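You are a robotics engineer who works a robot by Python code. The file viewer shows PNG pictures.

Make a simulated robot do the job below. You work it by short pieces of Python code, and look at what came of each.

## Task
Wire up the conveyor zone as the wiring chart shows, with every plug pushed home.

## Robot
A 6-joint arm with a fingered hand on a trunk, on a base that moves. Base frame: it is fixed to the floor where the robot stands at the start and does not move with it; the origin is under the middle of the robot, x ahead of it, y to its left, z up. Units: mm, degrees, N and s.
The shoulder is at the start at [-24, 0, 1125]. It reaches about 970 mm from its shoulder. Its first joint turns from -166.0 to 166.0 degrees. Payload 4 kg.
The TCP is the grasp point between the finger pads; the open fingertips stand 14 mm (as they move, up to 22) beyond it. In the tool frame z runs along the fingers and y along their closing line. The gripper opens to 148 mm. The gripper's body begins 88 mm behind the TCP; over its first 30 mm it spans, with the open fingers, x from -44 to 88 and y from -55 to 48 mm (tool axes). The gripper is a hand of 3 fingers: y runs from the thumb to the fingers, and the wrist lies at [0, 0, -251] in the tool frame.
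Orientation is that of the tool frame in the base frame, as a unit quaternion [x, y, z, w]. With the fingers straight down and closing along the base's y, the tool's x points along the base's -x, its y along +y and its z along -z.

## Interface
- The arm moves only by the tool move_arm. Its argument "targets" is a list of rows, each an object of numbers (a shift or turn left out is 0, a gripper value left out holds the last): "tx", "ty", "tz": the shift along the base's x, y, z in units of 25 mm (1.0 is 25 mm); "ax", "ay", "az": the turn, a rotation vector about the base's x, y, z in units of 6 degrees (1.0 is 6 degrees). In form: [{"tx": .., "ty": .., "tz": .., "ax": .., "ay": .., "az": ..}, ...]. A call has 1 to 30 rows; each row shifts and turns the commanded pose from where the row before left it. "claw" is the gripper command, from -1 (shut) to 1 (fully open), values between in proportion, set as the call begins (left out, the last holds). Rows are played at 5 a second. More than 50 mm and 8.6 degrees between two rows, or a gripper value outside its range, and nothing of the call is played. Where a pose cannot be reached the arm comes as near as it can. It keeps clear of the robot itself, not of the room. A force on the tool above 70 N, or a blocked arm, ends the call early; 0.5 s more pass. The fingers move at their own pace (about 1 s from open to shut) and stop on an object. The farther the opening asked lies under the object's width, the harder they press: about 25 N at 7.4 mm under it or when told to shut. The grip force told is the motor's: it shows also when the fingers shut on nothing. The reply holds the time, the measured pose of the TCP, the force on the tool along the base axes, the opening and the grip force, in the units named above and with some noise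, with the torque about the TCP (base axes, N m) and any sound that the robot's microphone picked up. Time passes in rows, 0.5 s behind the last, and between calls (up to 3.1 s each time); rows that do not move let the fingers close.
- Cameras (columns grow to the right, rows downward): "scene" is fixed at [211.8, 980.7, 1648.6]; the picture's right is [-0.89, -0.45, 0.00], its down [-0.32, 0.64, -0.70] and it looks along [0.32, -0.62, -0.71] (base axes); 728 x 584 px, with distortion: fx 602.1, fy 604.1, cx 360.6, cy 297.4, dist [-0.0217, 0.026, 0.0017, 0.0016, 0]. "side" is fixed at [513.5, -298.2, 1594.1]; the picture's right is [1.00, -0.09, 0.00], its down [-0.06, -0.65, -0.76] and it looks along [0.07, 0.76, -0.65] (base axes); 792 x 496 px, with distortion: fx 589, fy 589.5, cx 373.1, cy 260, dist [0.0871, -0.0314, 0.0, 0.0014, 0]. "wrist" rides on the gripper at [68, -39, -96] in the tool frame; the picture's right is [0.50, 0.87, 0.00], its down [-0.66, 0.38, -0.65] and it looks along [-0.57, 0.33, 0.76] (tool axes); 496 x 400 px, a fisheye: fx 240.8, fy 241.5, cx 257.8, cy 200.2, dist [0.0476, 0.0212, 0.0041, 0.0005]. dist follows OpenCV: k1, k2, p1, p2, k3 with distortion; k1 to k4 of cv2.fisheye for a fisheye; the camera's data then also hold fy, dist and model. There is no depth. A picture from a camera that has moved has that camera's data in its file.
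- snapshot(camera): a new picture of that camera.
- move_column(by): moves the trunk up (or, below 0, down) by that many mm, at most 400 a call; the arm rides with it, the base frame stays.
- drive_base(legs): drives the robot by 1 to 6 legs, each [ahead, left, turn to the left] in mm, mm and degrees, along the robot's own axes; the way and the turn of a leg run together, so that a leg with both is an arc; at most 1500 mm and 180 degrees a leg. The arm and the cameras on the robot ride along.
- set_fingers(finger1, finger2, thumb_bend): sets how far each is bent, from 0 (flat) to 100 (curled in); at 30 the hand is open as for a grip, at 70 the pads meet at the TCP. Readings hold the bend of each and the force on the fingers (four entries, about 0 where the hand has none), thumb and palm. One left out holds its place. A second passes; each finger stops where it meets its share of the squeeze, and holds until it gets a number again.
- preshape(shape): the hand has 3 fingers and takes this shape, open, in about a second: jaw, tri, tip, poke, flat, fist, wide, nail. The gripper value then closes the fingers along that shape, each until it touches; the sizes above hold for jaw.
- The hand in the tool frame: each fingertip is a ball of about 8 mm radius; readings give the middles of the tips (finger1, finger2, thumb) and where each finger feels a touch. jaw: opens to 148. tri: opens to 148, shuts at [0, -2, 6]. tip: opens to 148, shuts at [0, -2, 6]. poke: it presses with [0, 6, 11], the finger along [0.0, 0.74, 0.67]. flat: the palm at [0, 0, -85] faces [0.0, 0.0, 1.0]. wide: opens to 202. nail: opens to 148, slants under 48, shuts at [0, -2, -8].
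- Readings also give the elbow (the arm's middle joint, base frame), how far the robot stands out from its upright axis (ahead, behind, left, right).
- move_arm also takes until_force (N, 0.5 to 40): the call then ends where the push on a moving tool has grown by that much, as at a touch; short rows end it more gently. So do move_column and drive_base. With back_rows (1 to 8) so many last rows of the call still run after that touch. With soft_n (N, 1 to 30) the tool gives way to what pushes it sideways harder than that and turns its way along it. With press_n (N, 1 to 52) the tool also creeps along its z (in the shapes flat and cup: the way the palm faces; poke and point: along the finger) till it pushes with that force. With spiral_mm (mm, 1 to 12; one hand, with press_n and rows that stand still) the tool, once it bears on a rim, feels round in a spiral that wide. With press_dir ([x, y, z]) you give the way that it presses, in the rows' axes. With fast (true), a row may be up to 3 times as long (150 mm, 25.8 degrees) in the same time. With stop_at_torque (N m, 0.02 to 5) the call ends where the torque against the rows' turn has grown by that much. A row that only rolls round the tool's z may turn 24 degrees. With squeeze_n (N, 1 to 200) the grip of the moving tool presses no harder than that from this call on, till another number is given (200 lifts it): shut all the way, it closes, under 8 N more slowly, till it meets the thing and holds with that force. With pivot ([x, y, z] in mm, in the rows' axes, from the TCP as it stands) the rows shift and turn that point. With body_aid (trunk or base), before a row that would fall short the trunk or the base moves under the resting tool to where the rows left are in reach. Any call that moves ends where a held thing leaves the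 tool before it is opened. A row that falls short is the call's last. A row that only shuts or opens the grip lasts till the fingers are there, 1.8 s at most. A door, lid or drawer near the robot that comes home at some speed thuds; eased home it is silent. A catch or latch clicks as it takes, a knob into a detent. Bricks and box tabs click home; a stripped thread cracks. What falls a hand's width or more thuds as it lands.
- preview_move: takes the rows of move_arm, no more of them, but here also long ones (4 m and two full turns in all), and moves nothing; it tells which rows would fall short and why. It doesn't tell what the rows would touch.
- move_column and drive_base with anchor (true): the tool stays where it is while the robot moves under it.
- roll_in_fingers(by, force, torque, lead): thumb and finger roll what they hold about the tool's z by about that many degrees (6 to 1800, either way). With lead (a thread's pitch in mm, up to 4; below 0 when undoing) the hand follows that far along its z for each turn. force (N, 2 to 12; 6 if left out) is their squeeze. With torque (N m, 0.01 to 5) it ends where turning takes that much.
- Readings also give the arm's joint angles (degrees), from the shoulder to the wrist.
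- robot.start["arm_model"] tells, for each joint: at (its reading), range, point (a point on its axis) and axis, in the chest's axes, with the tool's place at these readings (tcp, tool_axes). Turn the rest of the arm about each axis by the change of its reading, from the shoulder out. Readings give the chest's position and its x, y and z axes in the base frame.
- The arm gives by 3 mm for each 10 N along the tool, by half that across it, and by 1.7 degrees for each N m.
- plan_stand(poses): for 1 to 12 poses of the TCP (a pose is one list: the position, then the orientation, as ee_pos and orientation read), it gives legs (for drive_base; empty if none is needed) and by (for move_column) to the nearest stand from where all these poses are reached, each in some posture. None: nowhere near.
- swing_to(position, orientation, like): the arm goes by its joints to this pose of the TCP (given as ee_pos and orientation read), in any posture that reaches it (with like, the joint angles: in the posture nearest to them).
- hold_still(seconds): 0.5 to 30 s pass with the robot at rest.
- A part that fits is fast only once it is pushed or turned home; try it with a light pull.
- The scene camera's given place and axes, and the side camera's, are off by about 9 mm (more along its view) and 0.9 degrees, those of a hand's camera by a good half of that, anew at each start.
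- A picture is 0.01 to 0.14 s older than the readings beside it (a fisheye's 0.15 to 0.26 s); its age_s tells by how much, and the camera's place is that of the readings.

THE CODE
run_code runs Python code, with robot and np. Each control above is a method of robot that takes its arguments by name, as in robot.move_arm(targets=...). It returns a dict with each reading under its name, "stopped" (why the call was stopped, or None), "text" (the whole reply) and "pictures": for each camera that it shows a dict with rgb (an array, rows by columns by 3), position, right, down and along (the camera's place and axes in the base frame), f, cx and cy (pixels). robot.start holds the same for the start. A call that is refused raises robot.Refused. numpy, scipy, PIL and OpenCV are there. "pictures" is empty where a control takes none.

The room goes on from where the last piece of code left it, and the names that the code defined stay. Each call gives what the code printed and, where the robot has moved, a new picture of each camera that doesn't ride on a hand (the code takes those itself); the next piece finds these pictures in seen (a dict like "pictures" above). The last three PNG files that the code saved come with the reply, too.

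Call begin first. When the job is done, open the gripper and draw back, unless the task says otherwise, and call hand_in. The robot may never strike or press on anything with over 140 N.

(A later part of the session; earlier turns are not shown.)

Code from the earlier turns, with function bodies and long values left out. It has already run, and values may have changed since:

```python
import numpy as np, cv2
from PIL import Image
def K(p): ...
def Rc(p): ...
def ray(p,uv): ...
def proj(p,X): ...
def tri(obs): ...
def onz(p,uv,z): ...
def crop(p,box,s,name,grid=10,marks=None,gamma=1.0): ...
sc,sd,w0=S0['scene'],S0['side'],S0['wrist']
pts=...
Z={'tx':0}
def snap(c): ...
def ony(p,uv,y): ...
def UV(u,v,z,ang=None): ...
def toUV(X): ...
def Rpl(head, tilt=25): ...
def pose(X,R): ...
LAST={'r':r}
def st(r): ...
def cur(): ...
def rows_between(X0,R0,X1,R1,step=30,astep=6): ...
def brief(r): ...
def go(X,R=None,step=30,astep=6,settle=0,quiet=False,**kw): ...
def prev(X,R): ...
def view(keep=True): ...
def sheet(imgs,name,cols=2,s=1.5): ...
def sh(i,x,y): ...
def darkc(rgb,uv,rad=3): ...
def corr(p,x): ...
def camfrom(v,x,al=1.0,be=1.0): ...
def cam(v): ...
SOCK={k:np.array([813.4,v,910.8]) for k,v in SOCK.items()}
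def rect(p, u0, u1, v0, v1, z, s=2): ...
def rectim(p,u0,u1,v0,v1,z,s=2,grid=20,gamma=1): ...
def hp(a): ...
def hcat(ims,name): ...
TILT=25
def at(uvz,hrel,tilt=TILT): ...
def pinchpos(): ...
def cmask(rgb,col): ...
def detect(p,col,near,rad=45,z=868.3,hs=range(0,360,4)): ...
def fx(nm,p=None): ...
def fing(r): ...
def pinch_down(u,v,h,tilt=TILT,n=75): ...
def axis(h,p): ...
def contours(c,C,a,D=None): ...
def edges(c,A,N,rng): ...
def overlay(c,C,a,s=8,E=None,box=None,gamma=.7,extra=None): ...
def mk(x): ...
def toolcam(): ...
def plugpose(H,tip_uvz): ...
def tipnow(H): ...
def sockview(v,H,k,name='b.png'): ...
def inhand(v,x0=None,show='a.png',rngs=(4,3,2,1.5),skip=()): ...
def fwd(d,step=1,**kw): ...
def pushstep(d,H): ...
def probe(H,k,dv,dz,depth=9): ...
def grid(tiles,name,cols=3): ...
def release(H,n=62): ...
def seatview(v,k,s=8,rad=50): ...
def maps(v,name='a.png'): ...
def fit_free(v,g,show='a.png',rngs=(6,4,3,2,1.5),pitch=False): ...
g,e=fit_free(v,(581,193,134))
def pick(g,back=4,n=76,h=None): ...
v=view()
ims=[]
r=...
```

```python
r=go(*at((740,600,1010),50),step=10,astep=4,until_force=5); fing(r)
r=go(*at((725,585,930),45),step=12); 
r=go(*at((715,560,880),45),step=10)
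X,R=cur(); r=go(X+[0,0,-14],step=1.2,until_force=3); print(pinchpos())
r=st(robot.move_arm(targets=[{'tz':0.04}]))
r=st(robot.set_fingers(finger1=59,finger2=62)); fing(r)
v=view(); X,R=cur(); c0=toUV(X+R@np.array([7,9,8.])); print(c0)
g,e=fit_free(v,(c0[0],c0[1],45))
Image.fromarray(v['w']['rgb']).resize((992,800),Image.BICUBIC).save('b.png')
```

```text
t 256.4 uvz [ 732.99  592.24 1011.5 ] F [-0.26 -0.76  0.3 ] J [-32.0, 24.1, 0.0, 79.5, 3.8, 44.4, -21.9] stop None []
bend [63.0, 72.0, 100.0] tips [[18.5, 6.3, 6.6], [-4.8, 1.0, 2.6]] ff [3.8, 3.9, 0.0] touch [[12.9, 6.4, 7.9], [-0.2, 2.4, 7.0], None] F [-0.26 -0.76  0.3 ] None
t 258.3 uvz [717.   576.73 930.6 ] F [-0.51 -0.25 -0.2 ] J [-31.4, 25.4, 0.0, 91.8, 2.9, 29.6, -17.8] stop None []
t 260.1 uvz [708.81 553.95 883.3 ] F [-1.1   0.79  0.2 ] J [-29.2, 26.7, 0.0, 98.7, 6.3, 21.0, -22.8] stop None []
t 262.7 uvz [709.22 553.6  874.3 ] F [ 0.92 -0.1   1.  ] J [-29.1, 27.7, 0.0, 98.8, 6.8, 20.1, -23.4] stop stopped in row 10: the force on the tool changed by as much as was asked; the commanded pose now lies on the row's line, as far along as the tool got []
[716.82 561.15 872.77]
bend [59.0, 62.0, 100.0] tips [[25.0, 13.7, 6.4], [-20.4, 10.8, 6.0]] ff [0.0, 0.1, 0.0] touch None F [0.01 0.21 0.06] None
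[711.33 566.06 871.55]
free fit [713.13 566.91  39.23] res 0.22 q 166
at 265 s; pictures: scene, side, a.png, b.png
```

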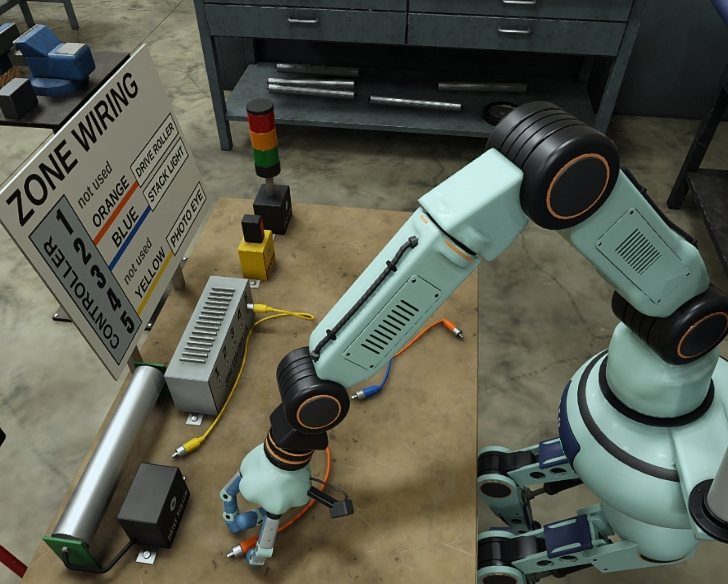

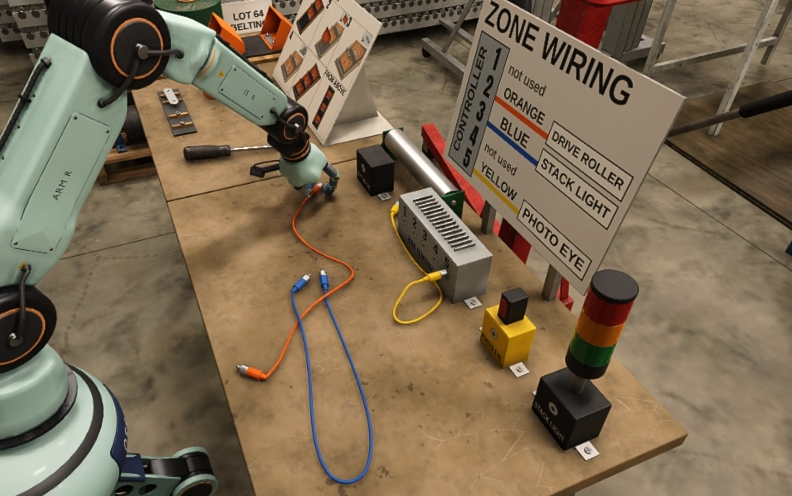

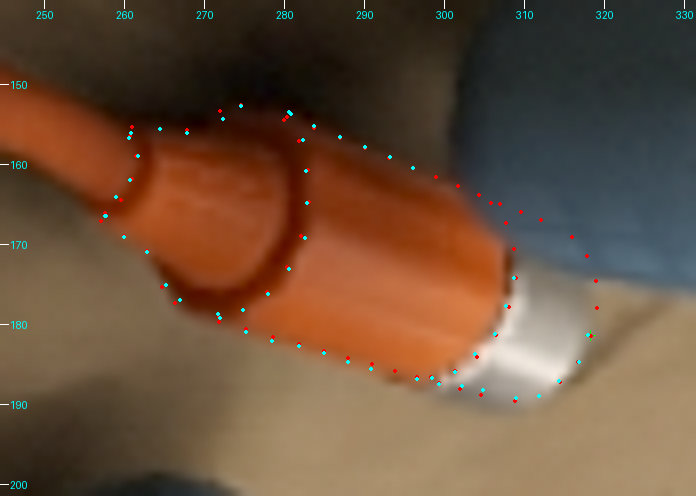

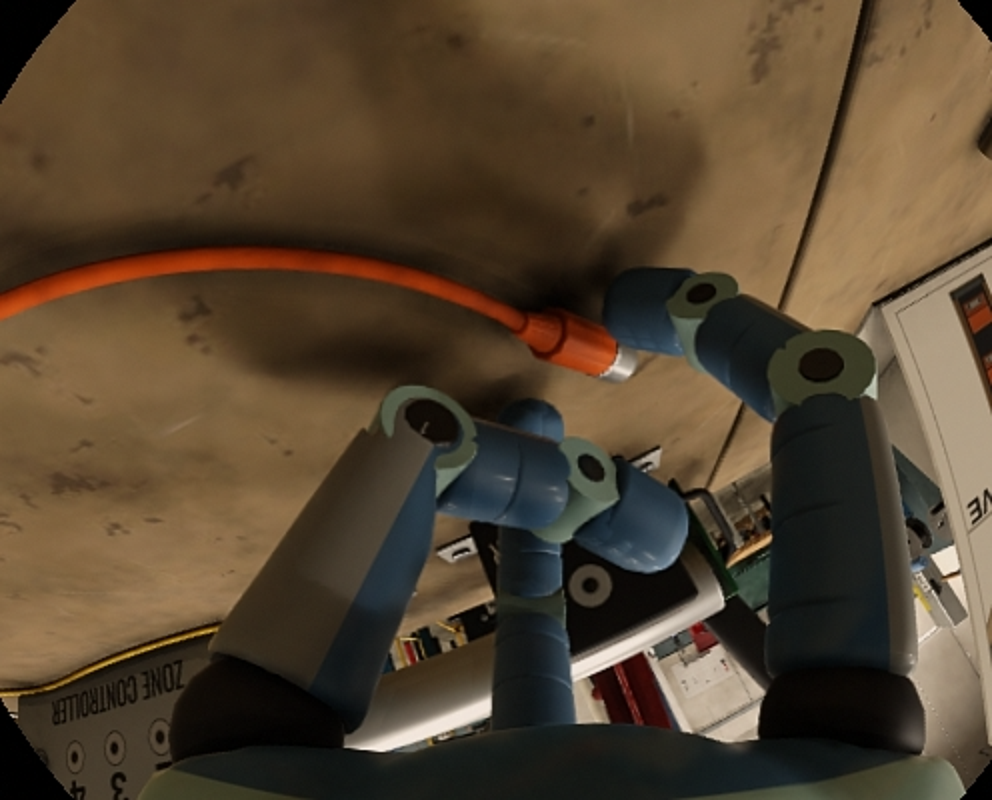

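```python
def pinch_down(u,v,h,tilt=TILT,n=76,z0=875,up=1.0):
    r=go(*at((u,v,z0),h,tilt),step=8,quiet=True,settle=1)
    if max(abs(b-62) for b in r['bend'][:2])>1: r=st(robot.set_fingers(finger1=62,finger2=62))
    r=st(robot.move_arm(targets=[{'tz':-0.04}]*10,until_force=3)); print('touch at',pinchpos(),r['finger forces'][:2],bool(r['stopped']))
    r=st(robot.move_arm(targets=[{'tz':up/25},Z])); print('  now',pinchpos(),r['finger forces'][:2])
    r=st(robot.set_fingers(finger1=n,finger2=n)); fing(r)
    r=st(robot.move_arm(targets=[{'tz':0.15}]*4)); fing(r)
    return r
v=view(); g,e=fit_free(v,g,show=None)
r=pick(g,back=3)
v=view(); H=inhand(v)
```

```text
free fit [713.21 566.88  39.  ] res 0.25 q 167
touch at [712.16 566.04 868.51] [0.0, 0.3] True
  now [711.78 565.85 870.11] [0.0, 0.0]
bend [69.0, 69.0, 100.0] tips [[11.9, 2.6, 4.1], [-12.1, 2.5, 4.7]] ff [8.7, 8.2, 0.0] touch [[7.2, 2.5, 5.8], [-6.8, 3.0, 4.9], None] F [0.27 0.21 0.74] None
bend [69.0, 69.0, 100.0] tips [[11.9, 2.6, 4.1], [-12.1, 2.5, 4.7]] ff [7.8, 7.7, 0.1] touch [[7.0, 3.3, 5.1], [-6.9, 3.3, 5.4], None] F [0.03 0.09 0.5 ] None
C [0.13 4.32 6.63] yaw,pitch [ 0.02 -1.28] tip [ 0.14 33.02 20.8 ] mid [0.35 2.9  4.95] res 0.33 n 38
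at 273 s; pictures: scene, side, a.png
```

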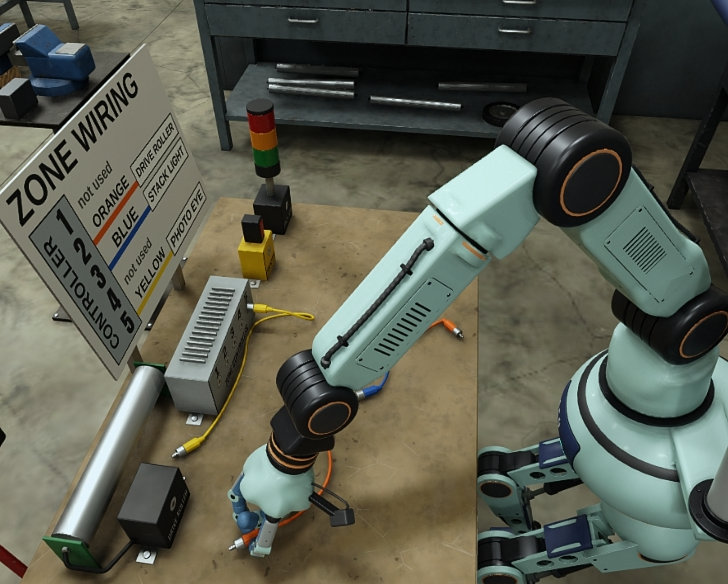

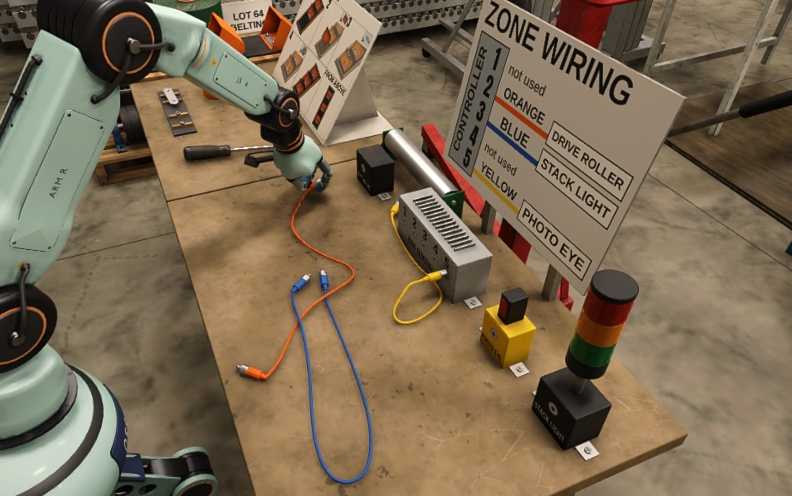

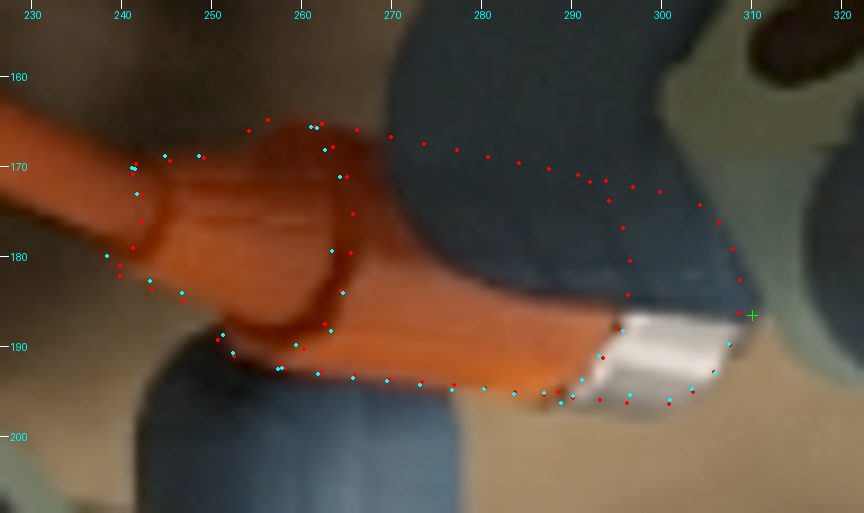

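```python
for k in SOCK: SOCK[k][0]=814.3
def seesock(v,k):
    c=toolcam(); c['rgb']=v['w']['rgb']; X,R=v['X'],v['R']
    pr=proj(c,R.T@(UV(*SOCK[k])-X)); uv=darkc(c['rgb'],darkc(c['rgb'],pr,5),6)
    o=toUV(X+R@c['position']); d=toUV(R@ray(c,uv)); S=o+d*(SOCK[k][0]-o[0])/d[0]
    b=pr.astype(int); print('socket seen',S-SOCK[k],'px',uv-pr)
    return S,crop(c,(b[0]-30,b[1]-30,b[0]+30,b[1]+30),9,None,10,[uv],.6)
def approach(k,H):
    r=go(*plugpose(H,SOCK[k]+[-22,8,-8]),step=10,astep=4); 
    v=view(); fing(v['r']); H=inhand(v,H['x'],show=None); S,im=seesock(v,k); hcat([H['im'],im],'a.png'); return H,S
r=go(*at((735,550,905),20),step=12)
H,S=approach('dr',H)
```

```text
t 273.8 uvz [724.66 546.82 906.4 ] F [ 0.69 -0.44 -0.1 ] J [-33.2, 26.1, 0.0, 95.6, -24.2, 26.6, 30.6] stop None []
t 275.6 uvz [753.17 552.21 906.5 ] F [ 0.09 -0.03 -0.1 ] J [-35.8, 31.4, 0.0, 86.4, -35.8, 36.2, 59.8] stop None []
bend [69.0, 69.0, 100.0] tips [[11.9, 2.6, 4.1], [-12.1, 2.5, 4.7]] ff [7.7, 7.5, 0.0] touch [[5.5, 3.4, 4.6], [-7.0, 3.5, 5.4], None] F [-0.47 -0.07 -0.46] None
C [-0.47  4.86  7.4 ] yaw,pitch [-1.15 -0.53] tip [-1.11 33.73 21.19] mid [-0.75  3.45  5.  ] res 0.25 n 45
socket seen [ 0.   -0.25 -0.03] px [-0.25  0.2 ]
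at 276 s; pictures: scene, side, a.png
```

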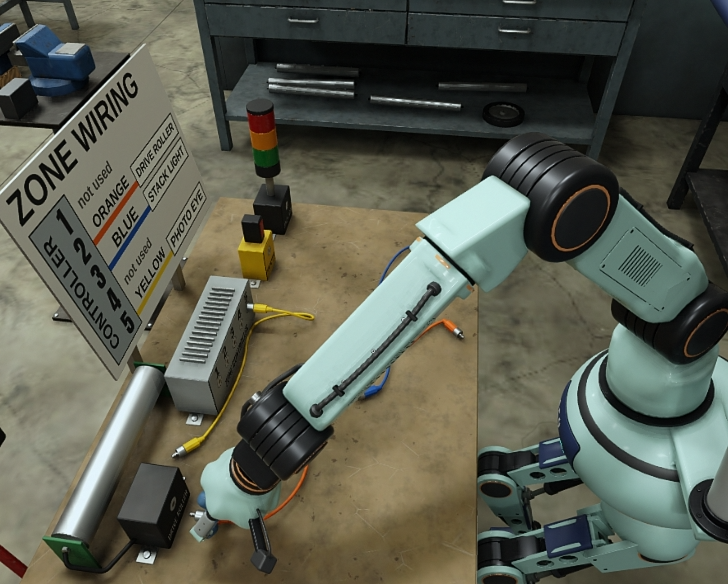

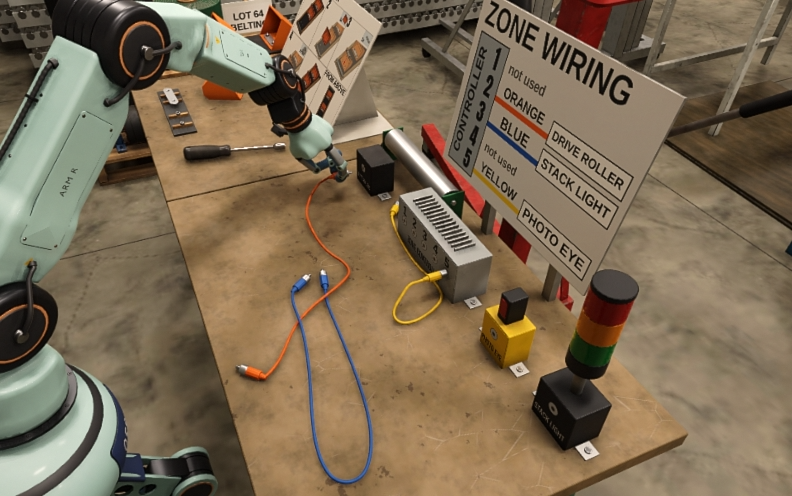

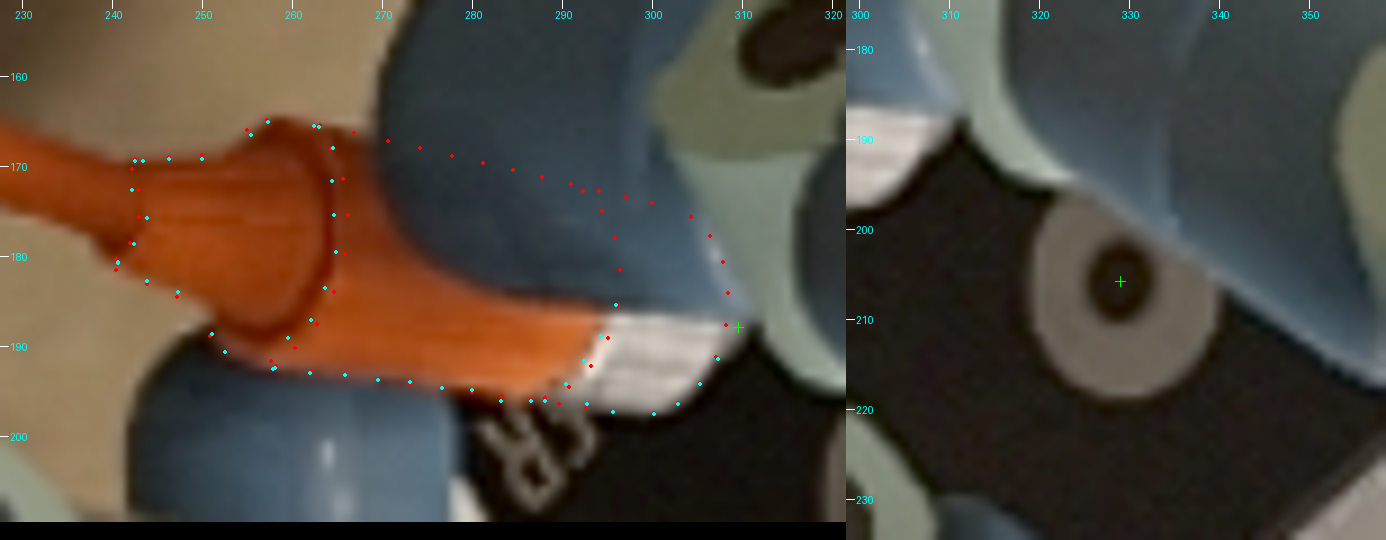

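```python
def Fu(r): return toUV(r.get('mean force',r['contact_force']))[0]
def engage(H,k,dv=0,dz=0):
    r=probe(H,k,dv,dz)
    for i in range(4):
        r=pushstep(2.5,H)
        if Fu(r)<-6: break
    for i in range(7):
        r=pushstep(-2.5 if Fu(r)<-1 else -1.8,H)
        if Fu(r)>1.5: return True
        if tipnow(H)[0][0]<SOCK[k][0]-3.5: break
    return False
def home(H,k,name='a.png',fmax=15.0):
    r=pushstep(6,H)
    r=st(robot.set_fingers(finger1=80,finger2=80)); fing(r)
    tiles=[];sn=False
    for i in range(14):
        r=pushstep(2,H); sn|='snap' in r['text']
        if sn or Fu(r)<-11:
            vv=view(); tiles.append(crop(cam(vv),(220,145,320,210),6,None,10,None,.45)); sn|='snap' in vv['r']['text']
        if Fu(r)<-fmax or r['stopped']: break
    if tiles: grid(tiles[-9:],name)
    print('snap',sn); return sn
ok=engage(H,'dr',-0.2,0); print('engaged',ok)
if ok: sn=home(H,'dr')
```

```text
probe -0.2 0 tip [5.26 0.83 1.56] F [-1.09 -0.04  0.24] contact u 4.5 True
tip [822.69 545.61 910.06] F [-4.61 -0.23  0.42] ft [-0.15  1.    3.1 ] ff [8.3, 8.1] [] None
tip [822.09 545.35 910.84] F [-5.99  0.39  0.43] ft [ 0.2 -0.3  3.1] ff [8.5, 8.5] [] None
tip [824.04 545.83 910.58] F [-7.28  0.17  0.67] ft [-0.05 -1.05  3.15] ff [8.6, 8.7] [] None
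tip [823.55 545.6  911.84] F [-3.88 -0.85  0.28] ft [-0.05 -0.25  2.65] ff [8.6, 8.6] [] None
tip [822.19 546.3  912.46] F [-1.66 -0.01 -0.18] ft [-0.1  0.1  2.9] ff [8.5, 8.2] [] None
tip [820.95 545.45 911.26] F [ 0.61 -0.31 -0.08] ft [-0.75  3.1   3.8 ] ff [8.2, 7.8] [] None
tip [818.84 545.43 911.16] F [ 2.01  0.19 -0.07] ft [0.1  3.35 3.9 ] ff [8.4, 7.7] [] None
engaged True
tip [822.44 545.76 912.24] F [-4.49 -0.52  0.15] ft [0.4 1.  3. ] ff [8.1, 8.1] [] None
bend [70.0, 70.0, 100.0] tips [[12.5, -0.3, 3.4], [-10.9, -1.6, 2.9]] ff [11.5, 11.3, 0.0] touch [[6.0, -0.3, 4.1], [-7.4, -0.8, 4.4], None] F [-3.05 -0.02  0.11] None
tip [825.03 545.03 912.06] F [-3.79  0.33  0.12] ft [ 0.25 -1.75  2.85] ff [11.8, 10.9] [] None
tip [826.58 545.21 911.14] F [-5.58 -0.02  0.5 ] ft [-0.4  -1.7   2.15] ff [11.6, 11.0] [] None
tip [826.3  546.89 912.74] F [-7.16 -0.08  1.21] ft [-0.45 -2.7   2.3 ] ff [11.5, 11.4] [] None
tip [828.25 545.37 912.59] F [-8.67  0.06  0.67] ft [-0.8  -3.3   1.15] ff [11.7, 11.5] [] None
tip [829.67 544.89 911.29] F [-9.83 -0.02  1.04] ft [-0.15 -4.25  0.95] ff [12.1, 11.7] [] None
tip [829.76 544.54 912.69] F [-10.32  -0.23   1.41] ft [-0.6  -4.95  0.7 ] ff [12.4, 11.7] [] None
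tip [833.26 546.26 913.36] F [-12.46  -0.33   1.54] ft [-0.45 -6.15  0.6 ] ff [12.5, 12.3] [] None
tip [834.96 546.21 912.1 ] F [-10.2   -0.23   1.63] ft [-0.45 -6.15  0.6 ] ff [12.6, 12.4] ['heard: snap'] None
tip [837.51 545.   911.79] F [-9.75 -0.58  1.38] ft [-0.45 -6.15  0.6 ] ff [12.5, 12.5] [] None
tip [837.09 544.45 911.16] F [-13.37   0.75   2.03] ft [-0.25 -6.8   0.7 ] ff [13.2, 12.2] [] None
tip [839.27 544.98 912.96] F [-14.24   0.11   2.  ] ft [-0.45 -7.15  0.35] ff [12.9, 12.2] [] None
tip [841.65 546.41 912.23] F [-14.15   0.09   3.16] ft [ 0.15 -7.15  0.05] ff [13.7, 12.8] [] None
tip [843.43 545.7  912.36] F [-14.81   0.26   3.19] ft [ 0.05 -7.15  0.05] ff [14.2, 13.2] [] None
tip [845.45 545.76 913.56] F [-14.97  -0.02   3.17] ft [-0.2  -7.65 -0.1 ] ff [14.3, 13.5] [] None
snap True
at 313 s; pictures: scene, side, a.png
```

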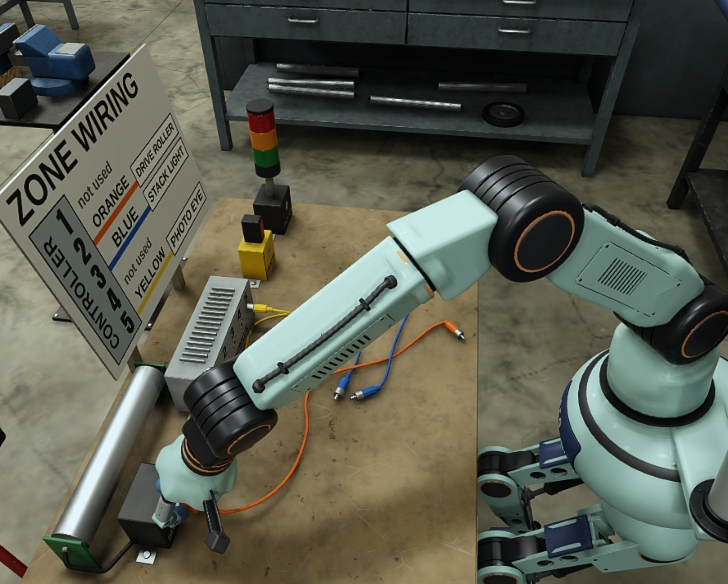

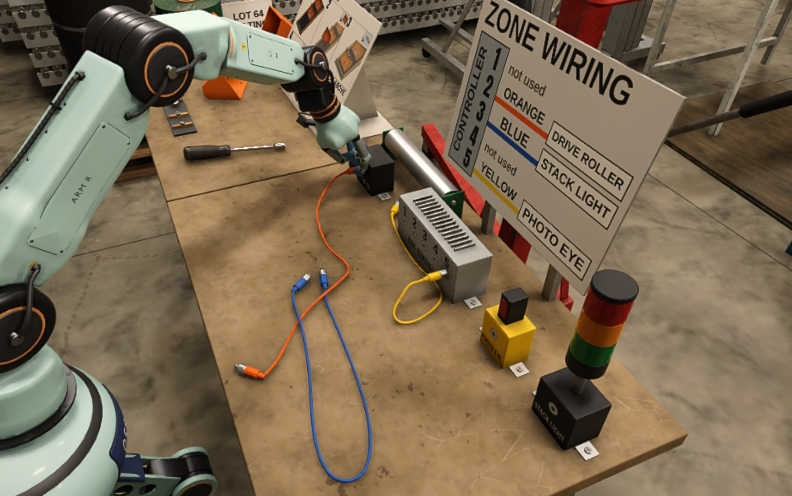

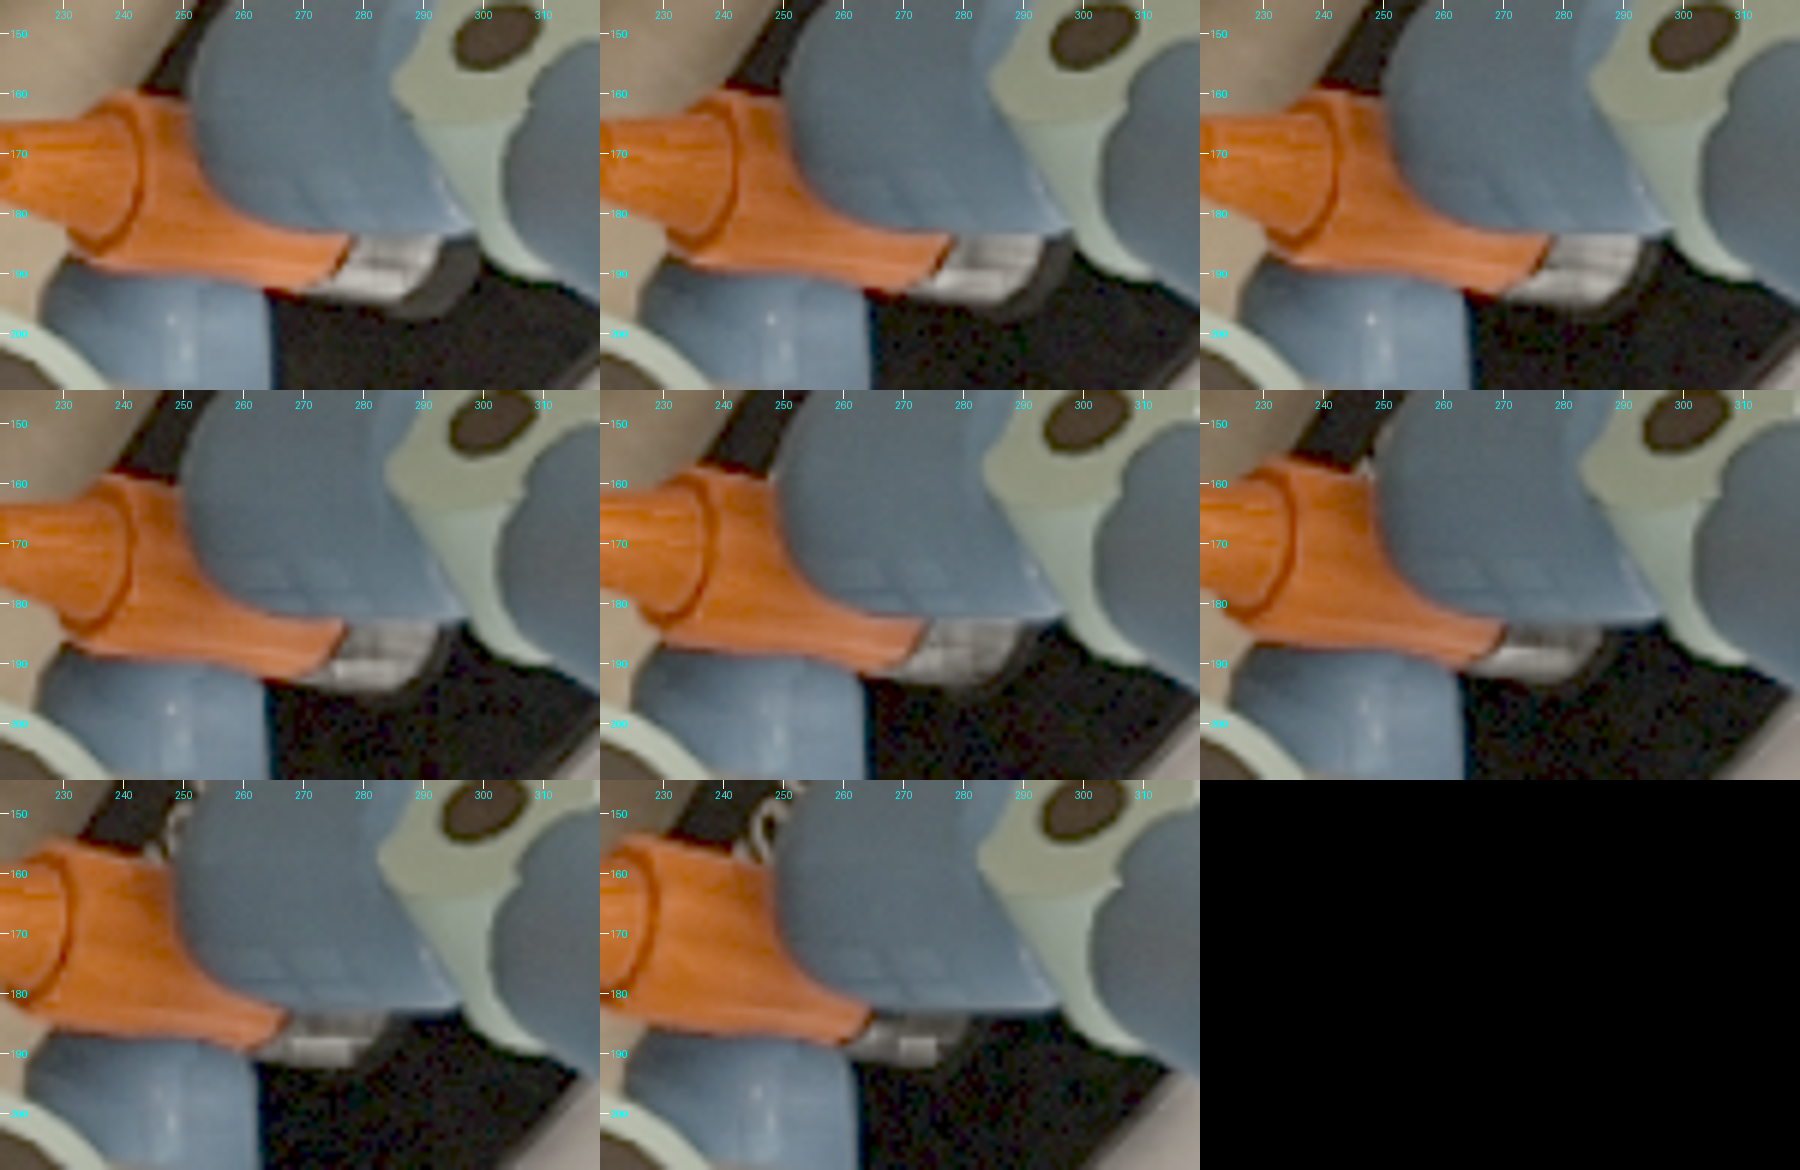

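```python
def release(H):
    r=LAST['r']
    for i in range(8):
        F=Fu(r)
        if F>-1.5: break
        r=pushstep(-min(5,max(2,-F*0.45)),H)
    r=st(robot.set_fingers(finger1=69,finger2=69)); fing(r)
    if Fu(r)<-2.5: r=pushstep(-2.5,H)
    r=st(robot.set_fingers(finger1=64,finger2=64)); fing(r)
    r=pushstep(-7,H); fing(r)
    r=st(robot.set_fingers(finger1=62,finger2=62)); fing(r)
    X,R=cur(); r=go(X+UV(-4,0,16),step=4,until_force=4)
    if r['stopped']: return r
    X,R=cur(); r=go(X+UV(-12,0,28),step=10)
    return r
r=release(H)
v=view(); hcat(seatview(v,'dr'),'a.png')
```

```text
tip [844.03 546.22 913.7 ] F [-7.79  0.36  2.71] ft [ 0.05 -6.55  0.55] ff [14.4, 13.6] [] None
tip [839.7  545.25 912.8 ] F [-4.69  0.71  3.22] ft [ 0.1  -4.45  0.9 ] ff [14.3, 13.2] [] None
tip [839.76 545.44 913.4 ] F [-3.27  0.57  2.17] ft [ 0.15 -3.05  2.5 ] ff [13.7, 12.7] [] None
tip [838.2  545.81 912.42] F [-1.43  0.29  1.72] ft [ 0.5  -2.45  2.25] ff [13.5, 12.4] [] None
bend [68.0, 67.0, 100.0] tips [[12.0, 2.8, 6.7], [-12.0, 3.6, 7.2]] ff [7.6, 8.4, 0.1] touch [[7.3, 2.8, 8.9], [-7.4, 3.4, 9.0], None] F [-1.63  0.14  1.55] None
bend [66.0, 66.0, 100.0] tips [[13.4, 0.6, 8.7], [-15.3, -0.2, 9.5]] ff [0.6, 0.0, 0.1] touch [[6.6, 2.3, 9.0], None, None] F [-5.55 -0.32  2.35] None
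tip [830.44 545.43 911.76] F [ 0.24 -0.01 -0.13] ft [0.15 9.1  6.45] ff [0.1, 0.1] [] None
bend [64.0, 64.0, 100.0] tips [[16.0, 8.6, 6.9], [-15.7, 9.6, 6.0]] ff [0.1, 0.1, 0.0] touch None F [ 0.24 -0.01 -0.13] None
bend [62.0, 62.0, 100.0] tips [[18.6, 11.5, 7.3], [-18.8, 11.2, 6.2]] ff [0.0, 0.0, 0.0] touch None F [ 0.2  -0.17 -0.09] None
t 323.3 uvz [787.65 545.57 932.2 ] F [-0.19  0.06 -0.1 ] J [-33.1, 33.1, 0.0, 77.8, -28.0, 41.2, 48.4] stop None []
t 324.5 uvz [775.67 546.33 959.3 ] F [-0.22  0.29 -0.3 ] J [-34.1, 29.9, 0.0, 78.9, -27.5, 43.5, 48.2] stop None []
at 325 s; pictures: scene, side, a.png
```

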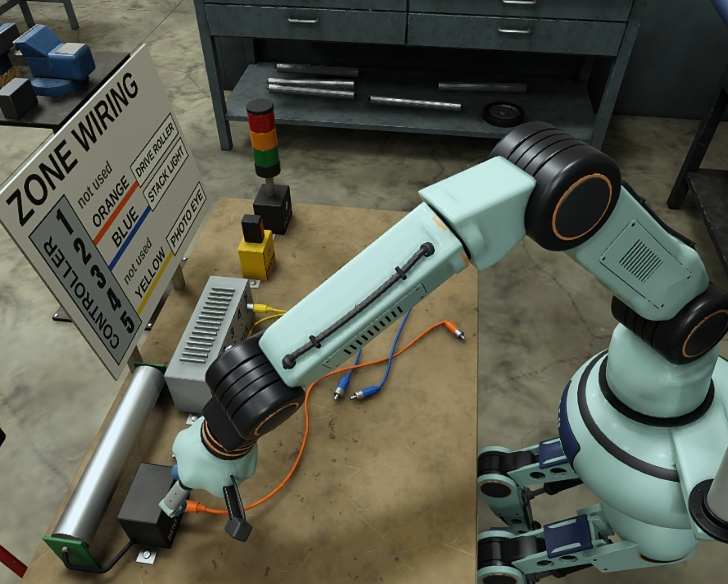

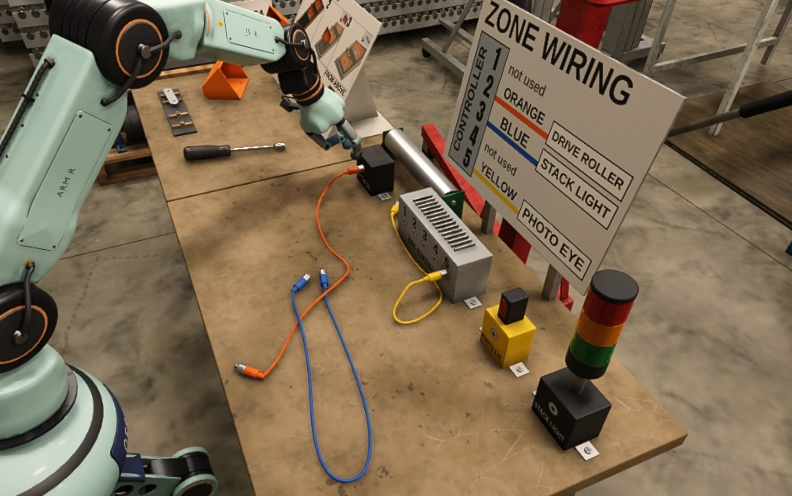

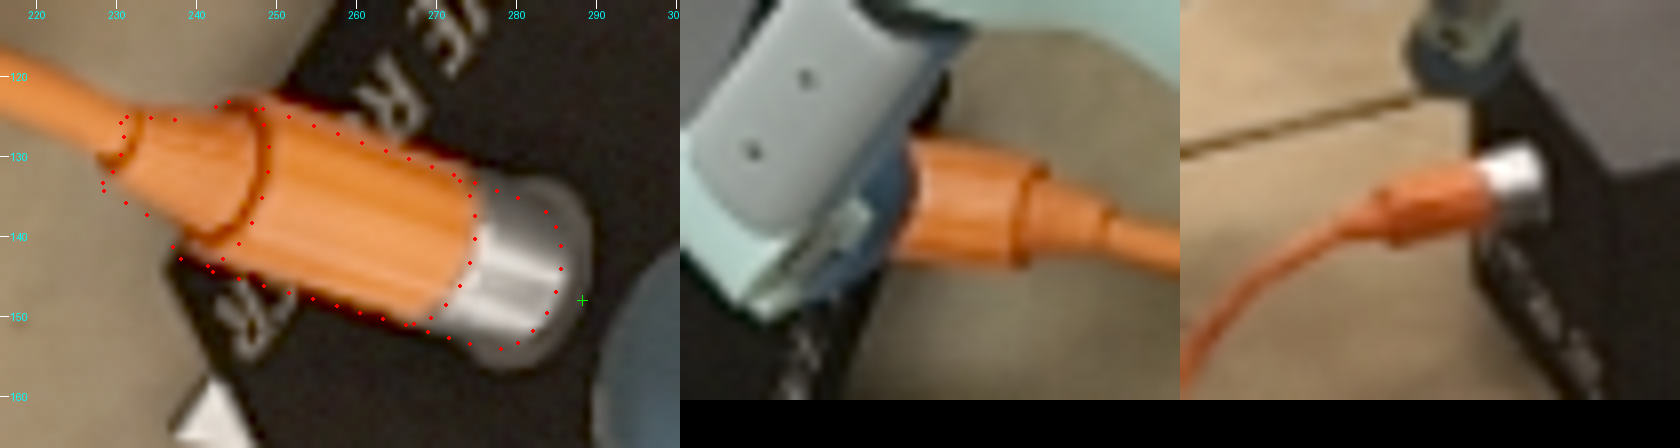

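```python
r=go(*at((740,500,1010),30),step=20)
r=go(*at((790,400,1010),70,10),step=20)
va=view(); ca=cam(va)
r=go(*at((810,440,1000),45,5),step=20)
vb=view(); cb=cam(vb)
hcat([crop(ca,(150,20,450,260),3,None,20,None,.7),crop(cb,(150,20,450,260),3,None,20,None,.7)],'a.png')
hcat([rectim(c_,770,930,340,540,868,4,10) for c_ in (ca,cb)],'b.png')
sc_,sd_=fx('scene',sc),fx('side',sd)
for k in ['c_top_f1','c_top_b1','c_bot_f1','c_top_f5']: print(k,toUV(tri([(sc_,pts[k][0]),(sd_,pts[k][1])])[0]))
for k,a,b in [('dr_top_fr',(177.5,467.3),(370.3,167)),('dr_top_br',(141,462.3),(393.5,160.7)),('brk_top_f',(164.5,365),(441.8,196)),('brk_top_b',(133.5,362),(463.5,191)),('axle_far?',(81,541),(382.5,132))]:
    X_,e=tri([(sc_,a),(sd_,b)]); print(k,toUV(X_),e)
```

```text
t 326.5 uvz [ 729.54  492.96 1011.5 ] F [ 0.63 -0.   -0.9 ] J [-26.5, 15.0, 0.0, 93.9, -4.5, 36.7, -2.5] stop None []
t 328.6 uvz [ 786.48  391.28 1015.6 ] F [-0.76  0.57 -0.4 ] J [-12.4, 29.6, 0.0, 63.7, 6.5, 71.3, -59.6] stop None []
t 330.5 uvz [ 801.63  434.09 1006.9 ] F [-0.57 -0.44  0.5 ] J [-18.5, 36.7, 0.0, 52.4, -1.2, 76.6, -27.2] stop None []
c_top_f1 [814.69 373.65 952.16]
c_top_b1 [881.22 374.5  951.01]
c_bot_f1 [815.55 372.32 862.97]
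c_top_f5 [813.7  156.52 952.06]
dr_top_fr [814.57 506.27 937.06] [array([0.1, 0. ]), array([ 0.1, -0.1])]
dr_top_br [866.33 506.09 938.56] [array([-0.5, -0.3]), array([-0.3,  0.2])]
brk_top_f [893.01 347.53 943.27] [array([-0.4, -0.3]), array([-0.3,  0.2])]
brk_top_b [941.93 347.63 941.95] [array([0.5, 0.2]), array([ 0.3, -0.2])]
axle_far? [893.54 618.45 942.87] [array([0.6, 0.2]), array([ 0.3, -0.2])]
at 331 s; pictures: scene, side, a.png, b.png
```

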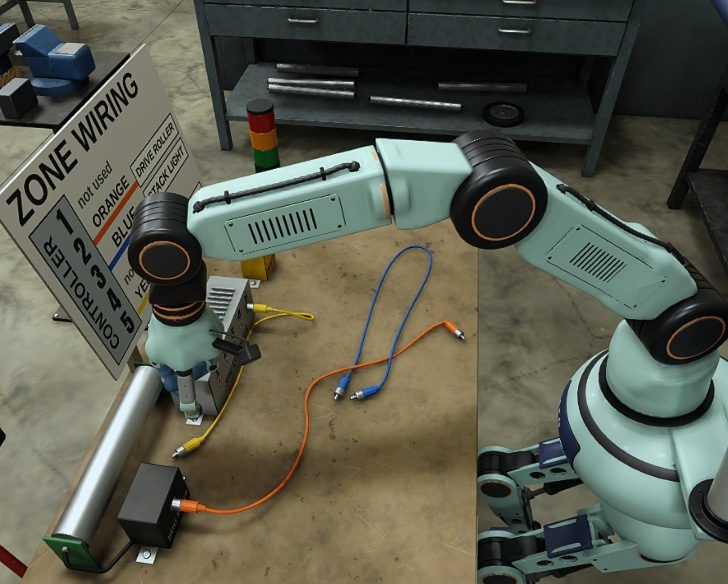

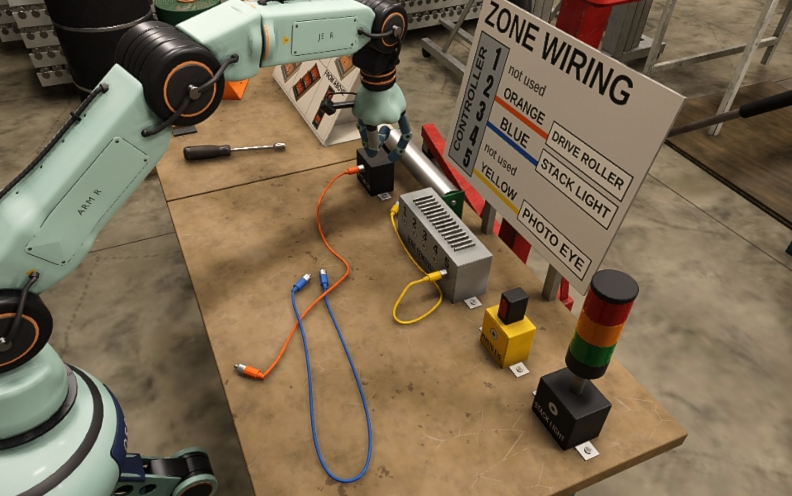

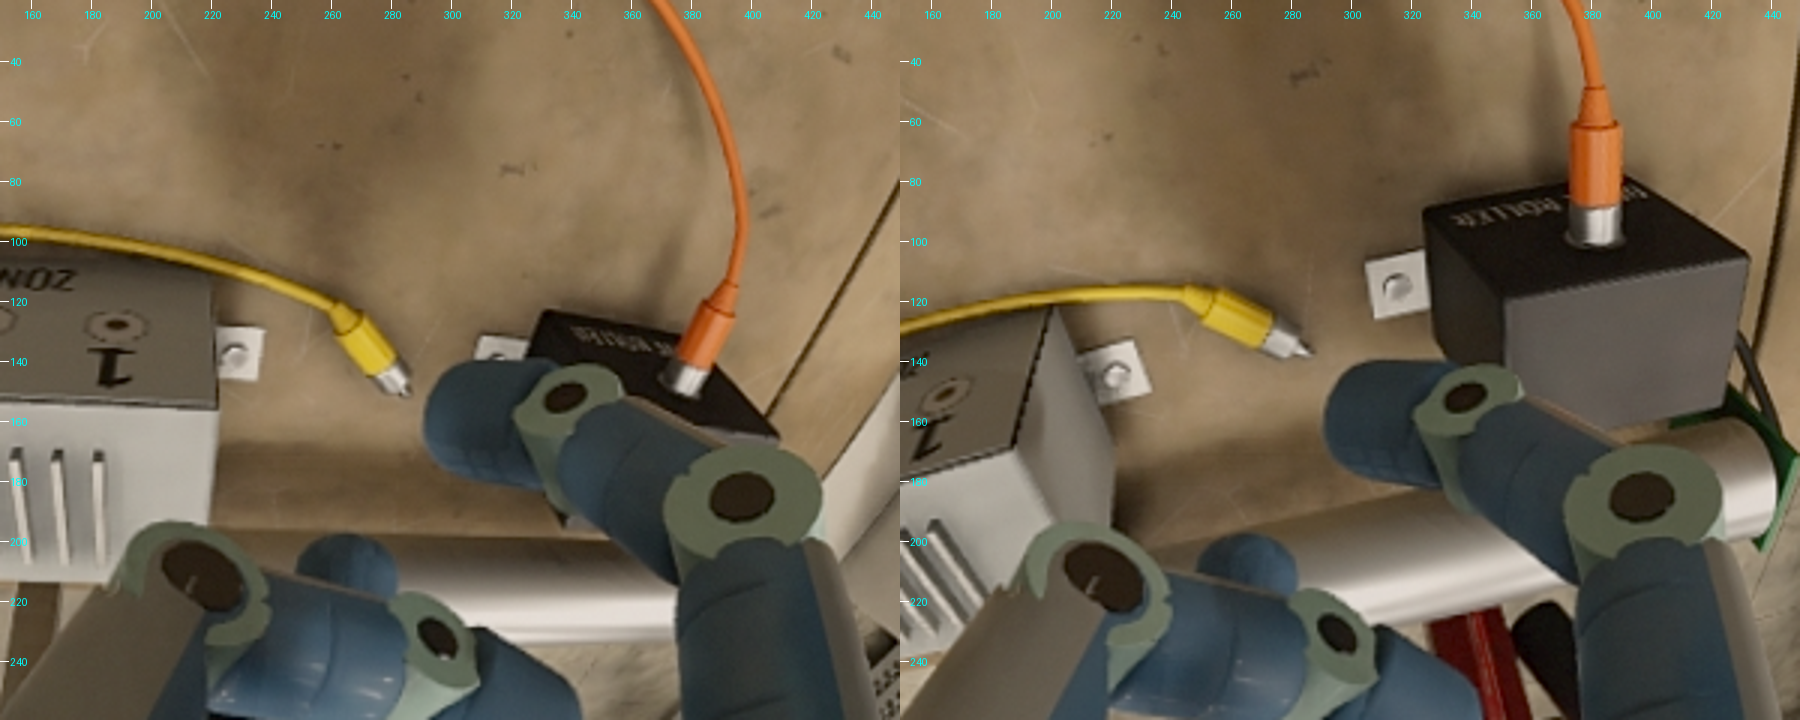

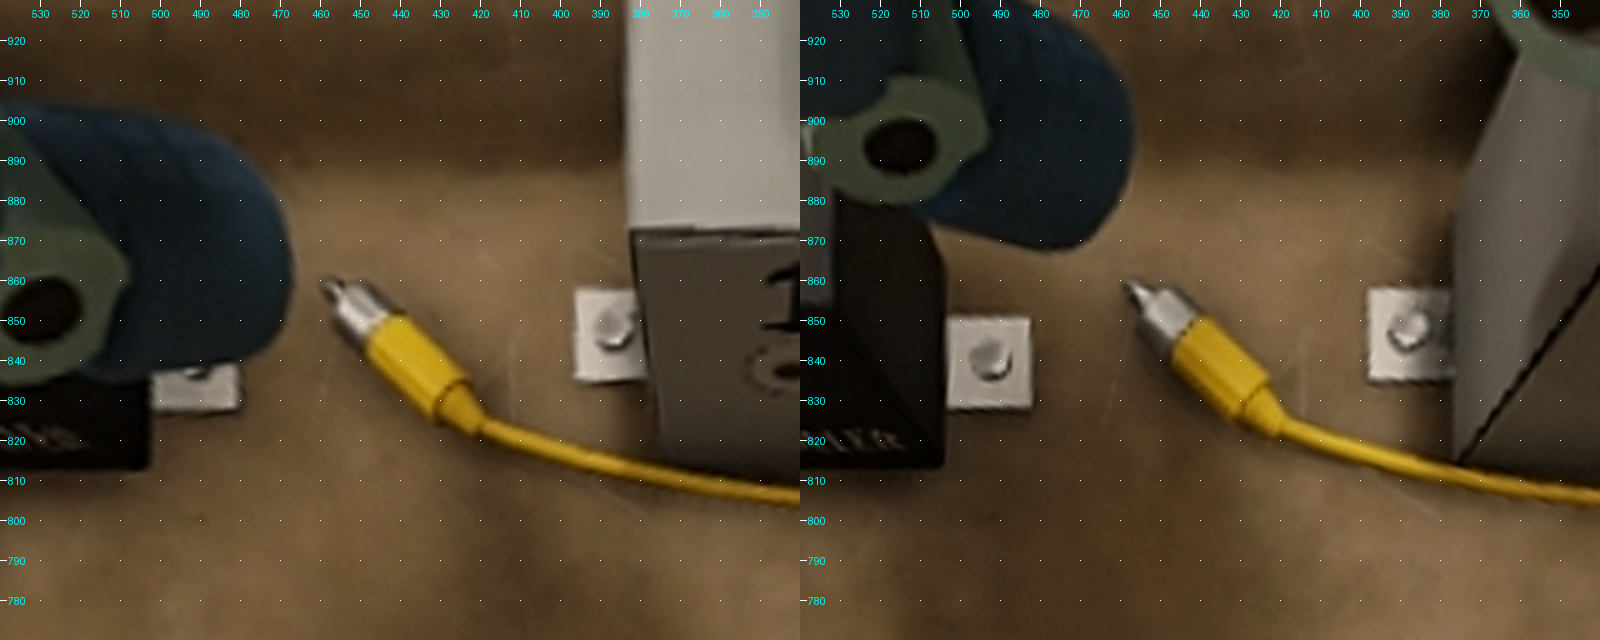

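```python
g,e=fit_free(vb,(837.5,435,46),show=None)
hh=np.radians(g[2]); pu,pv=g[0]-3*np.cos(hh),g[1]-3*np.sin(hh)
r=go(*at((pu,pv,975),42,3),step=10,settle=1)
r=go(*at((pu,pv,880),42,3),step=5,until_force=3)
if not r['stopped']:
    v=view(); g,e=fit_free(v,g); hh=np.radians(g[2]); pu,pv=g[0]-3*np.cos(hh),g[1]-3*np.sin(hh)
    r=go(*at((pu,pv,877),42,3),step=2,quiet=True,until_force=3)
    r=st(robot.move_arm(targets=[{'tz':-0.04}]*12,until_force=3)); print(pinchpos()); fing(r)
    v=view(); Image.fromarray(v['w']['rgb']).resize((992,800),Image.BICUBIC).save('b.png')
```

```text
free fit [837.29 435.11  49.44] res 0.29 q 186
t 332.3 uvz [829.02 427.72 982.4 ] F [-0.06 -0.19  0.1 ] J [-17.4, 44.5, 0.0, 41.2, -1.8, 81.3, -25.0] stop None []
t 336.8 uvz [828.92 424.9  886.3 ] F [ 0.38 -0.76 -0.7 ] J [-16.7, 47.5, 0.0, 51.4, -1.7, 68.6, -25.2] stop None []
free fit [839.59 435.45  46.41] res 0.26 q 169
[837.45 433.02 870.02]
bend [62.0, 62.0, 100.0] tips [[20.6, 10.5, 4.9], [-20.0, 12.1, 5.8]] ff [0.0, 0.0, 0.1] touch None F [0.1  0.28 0.6 ] stopped in row 10: the force on the tool changed by as much as was asked; the commanded pose now lies on the row's line, as far along as the tool got
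at 341 s; pictures: scene, side, a.png, b.png
```

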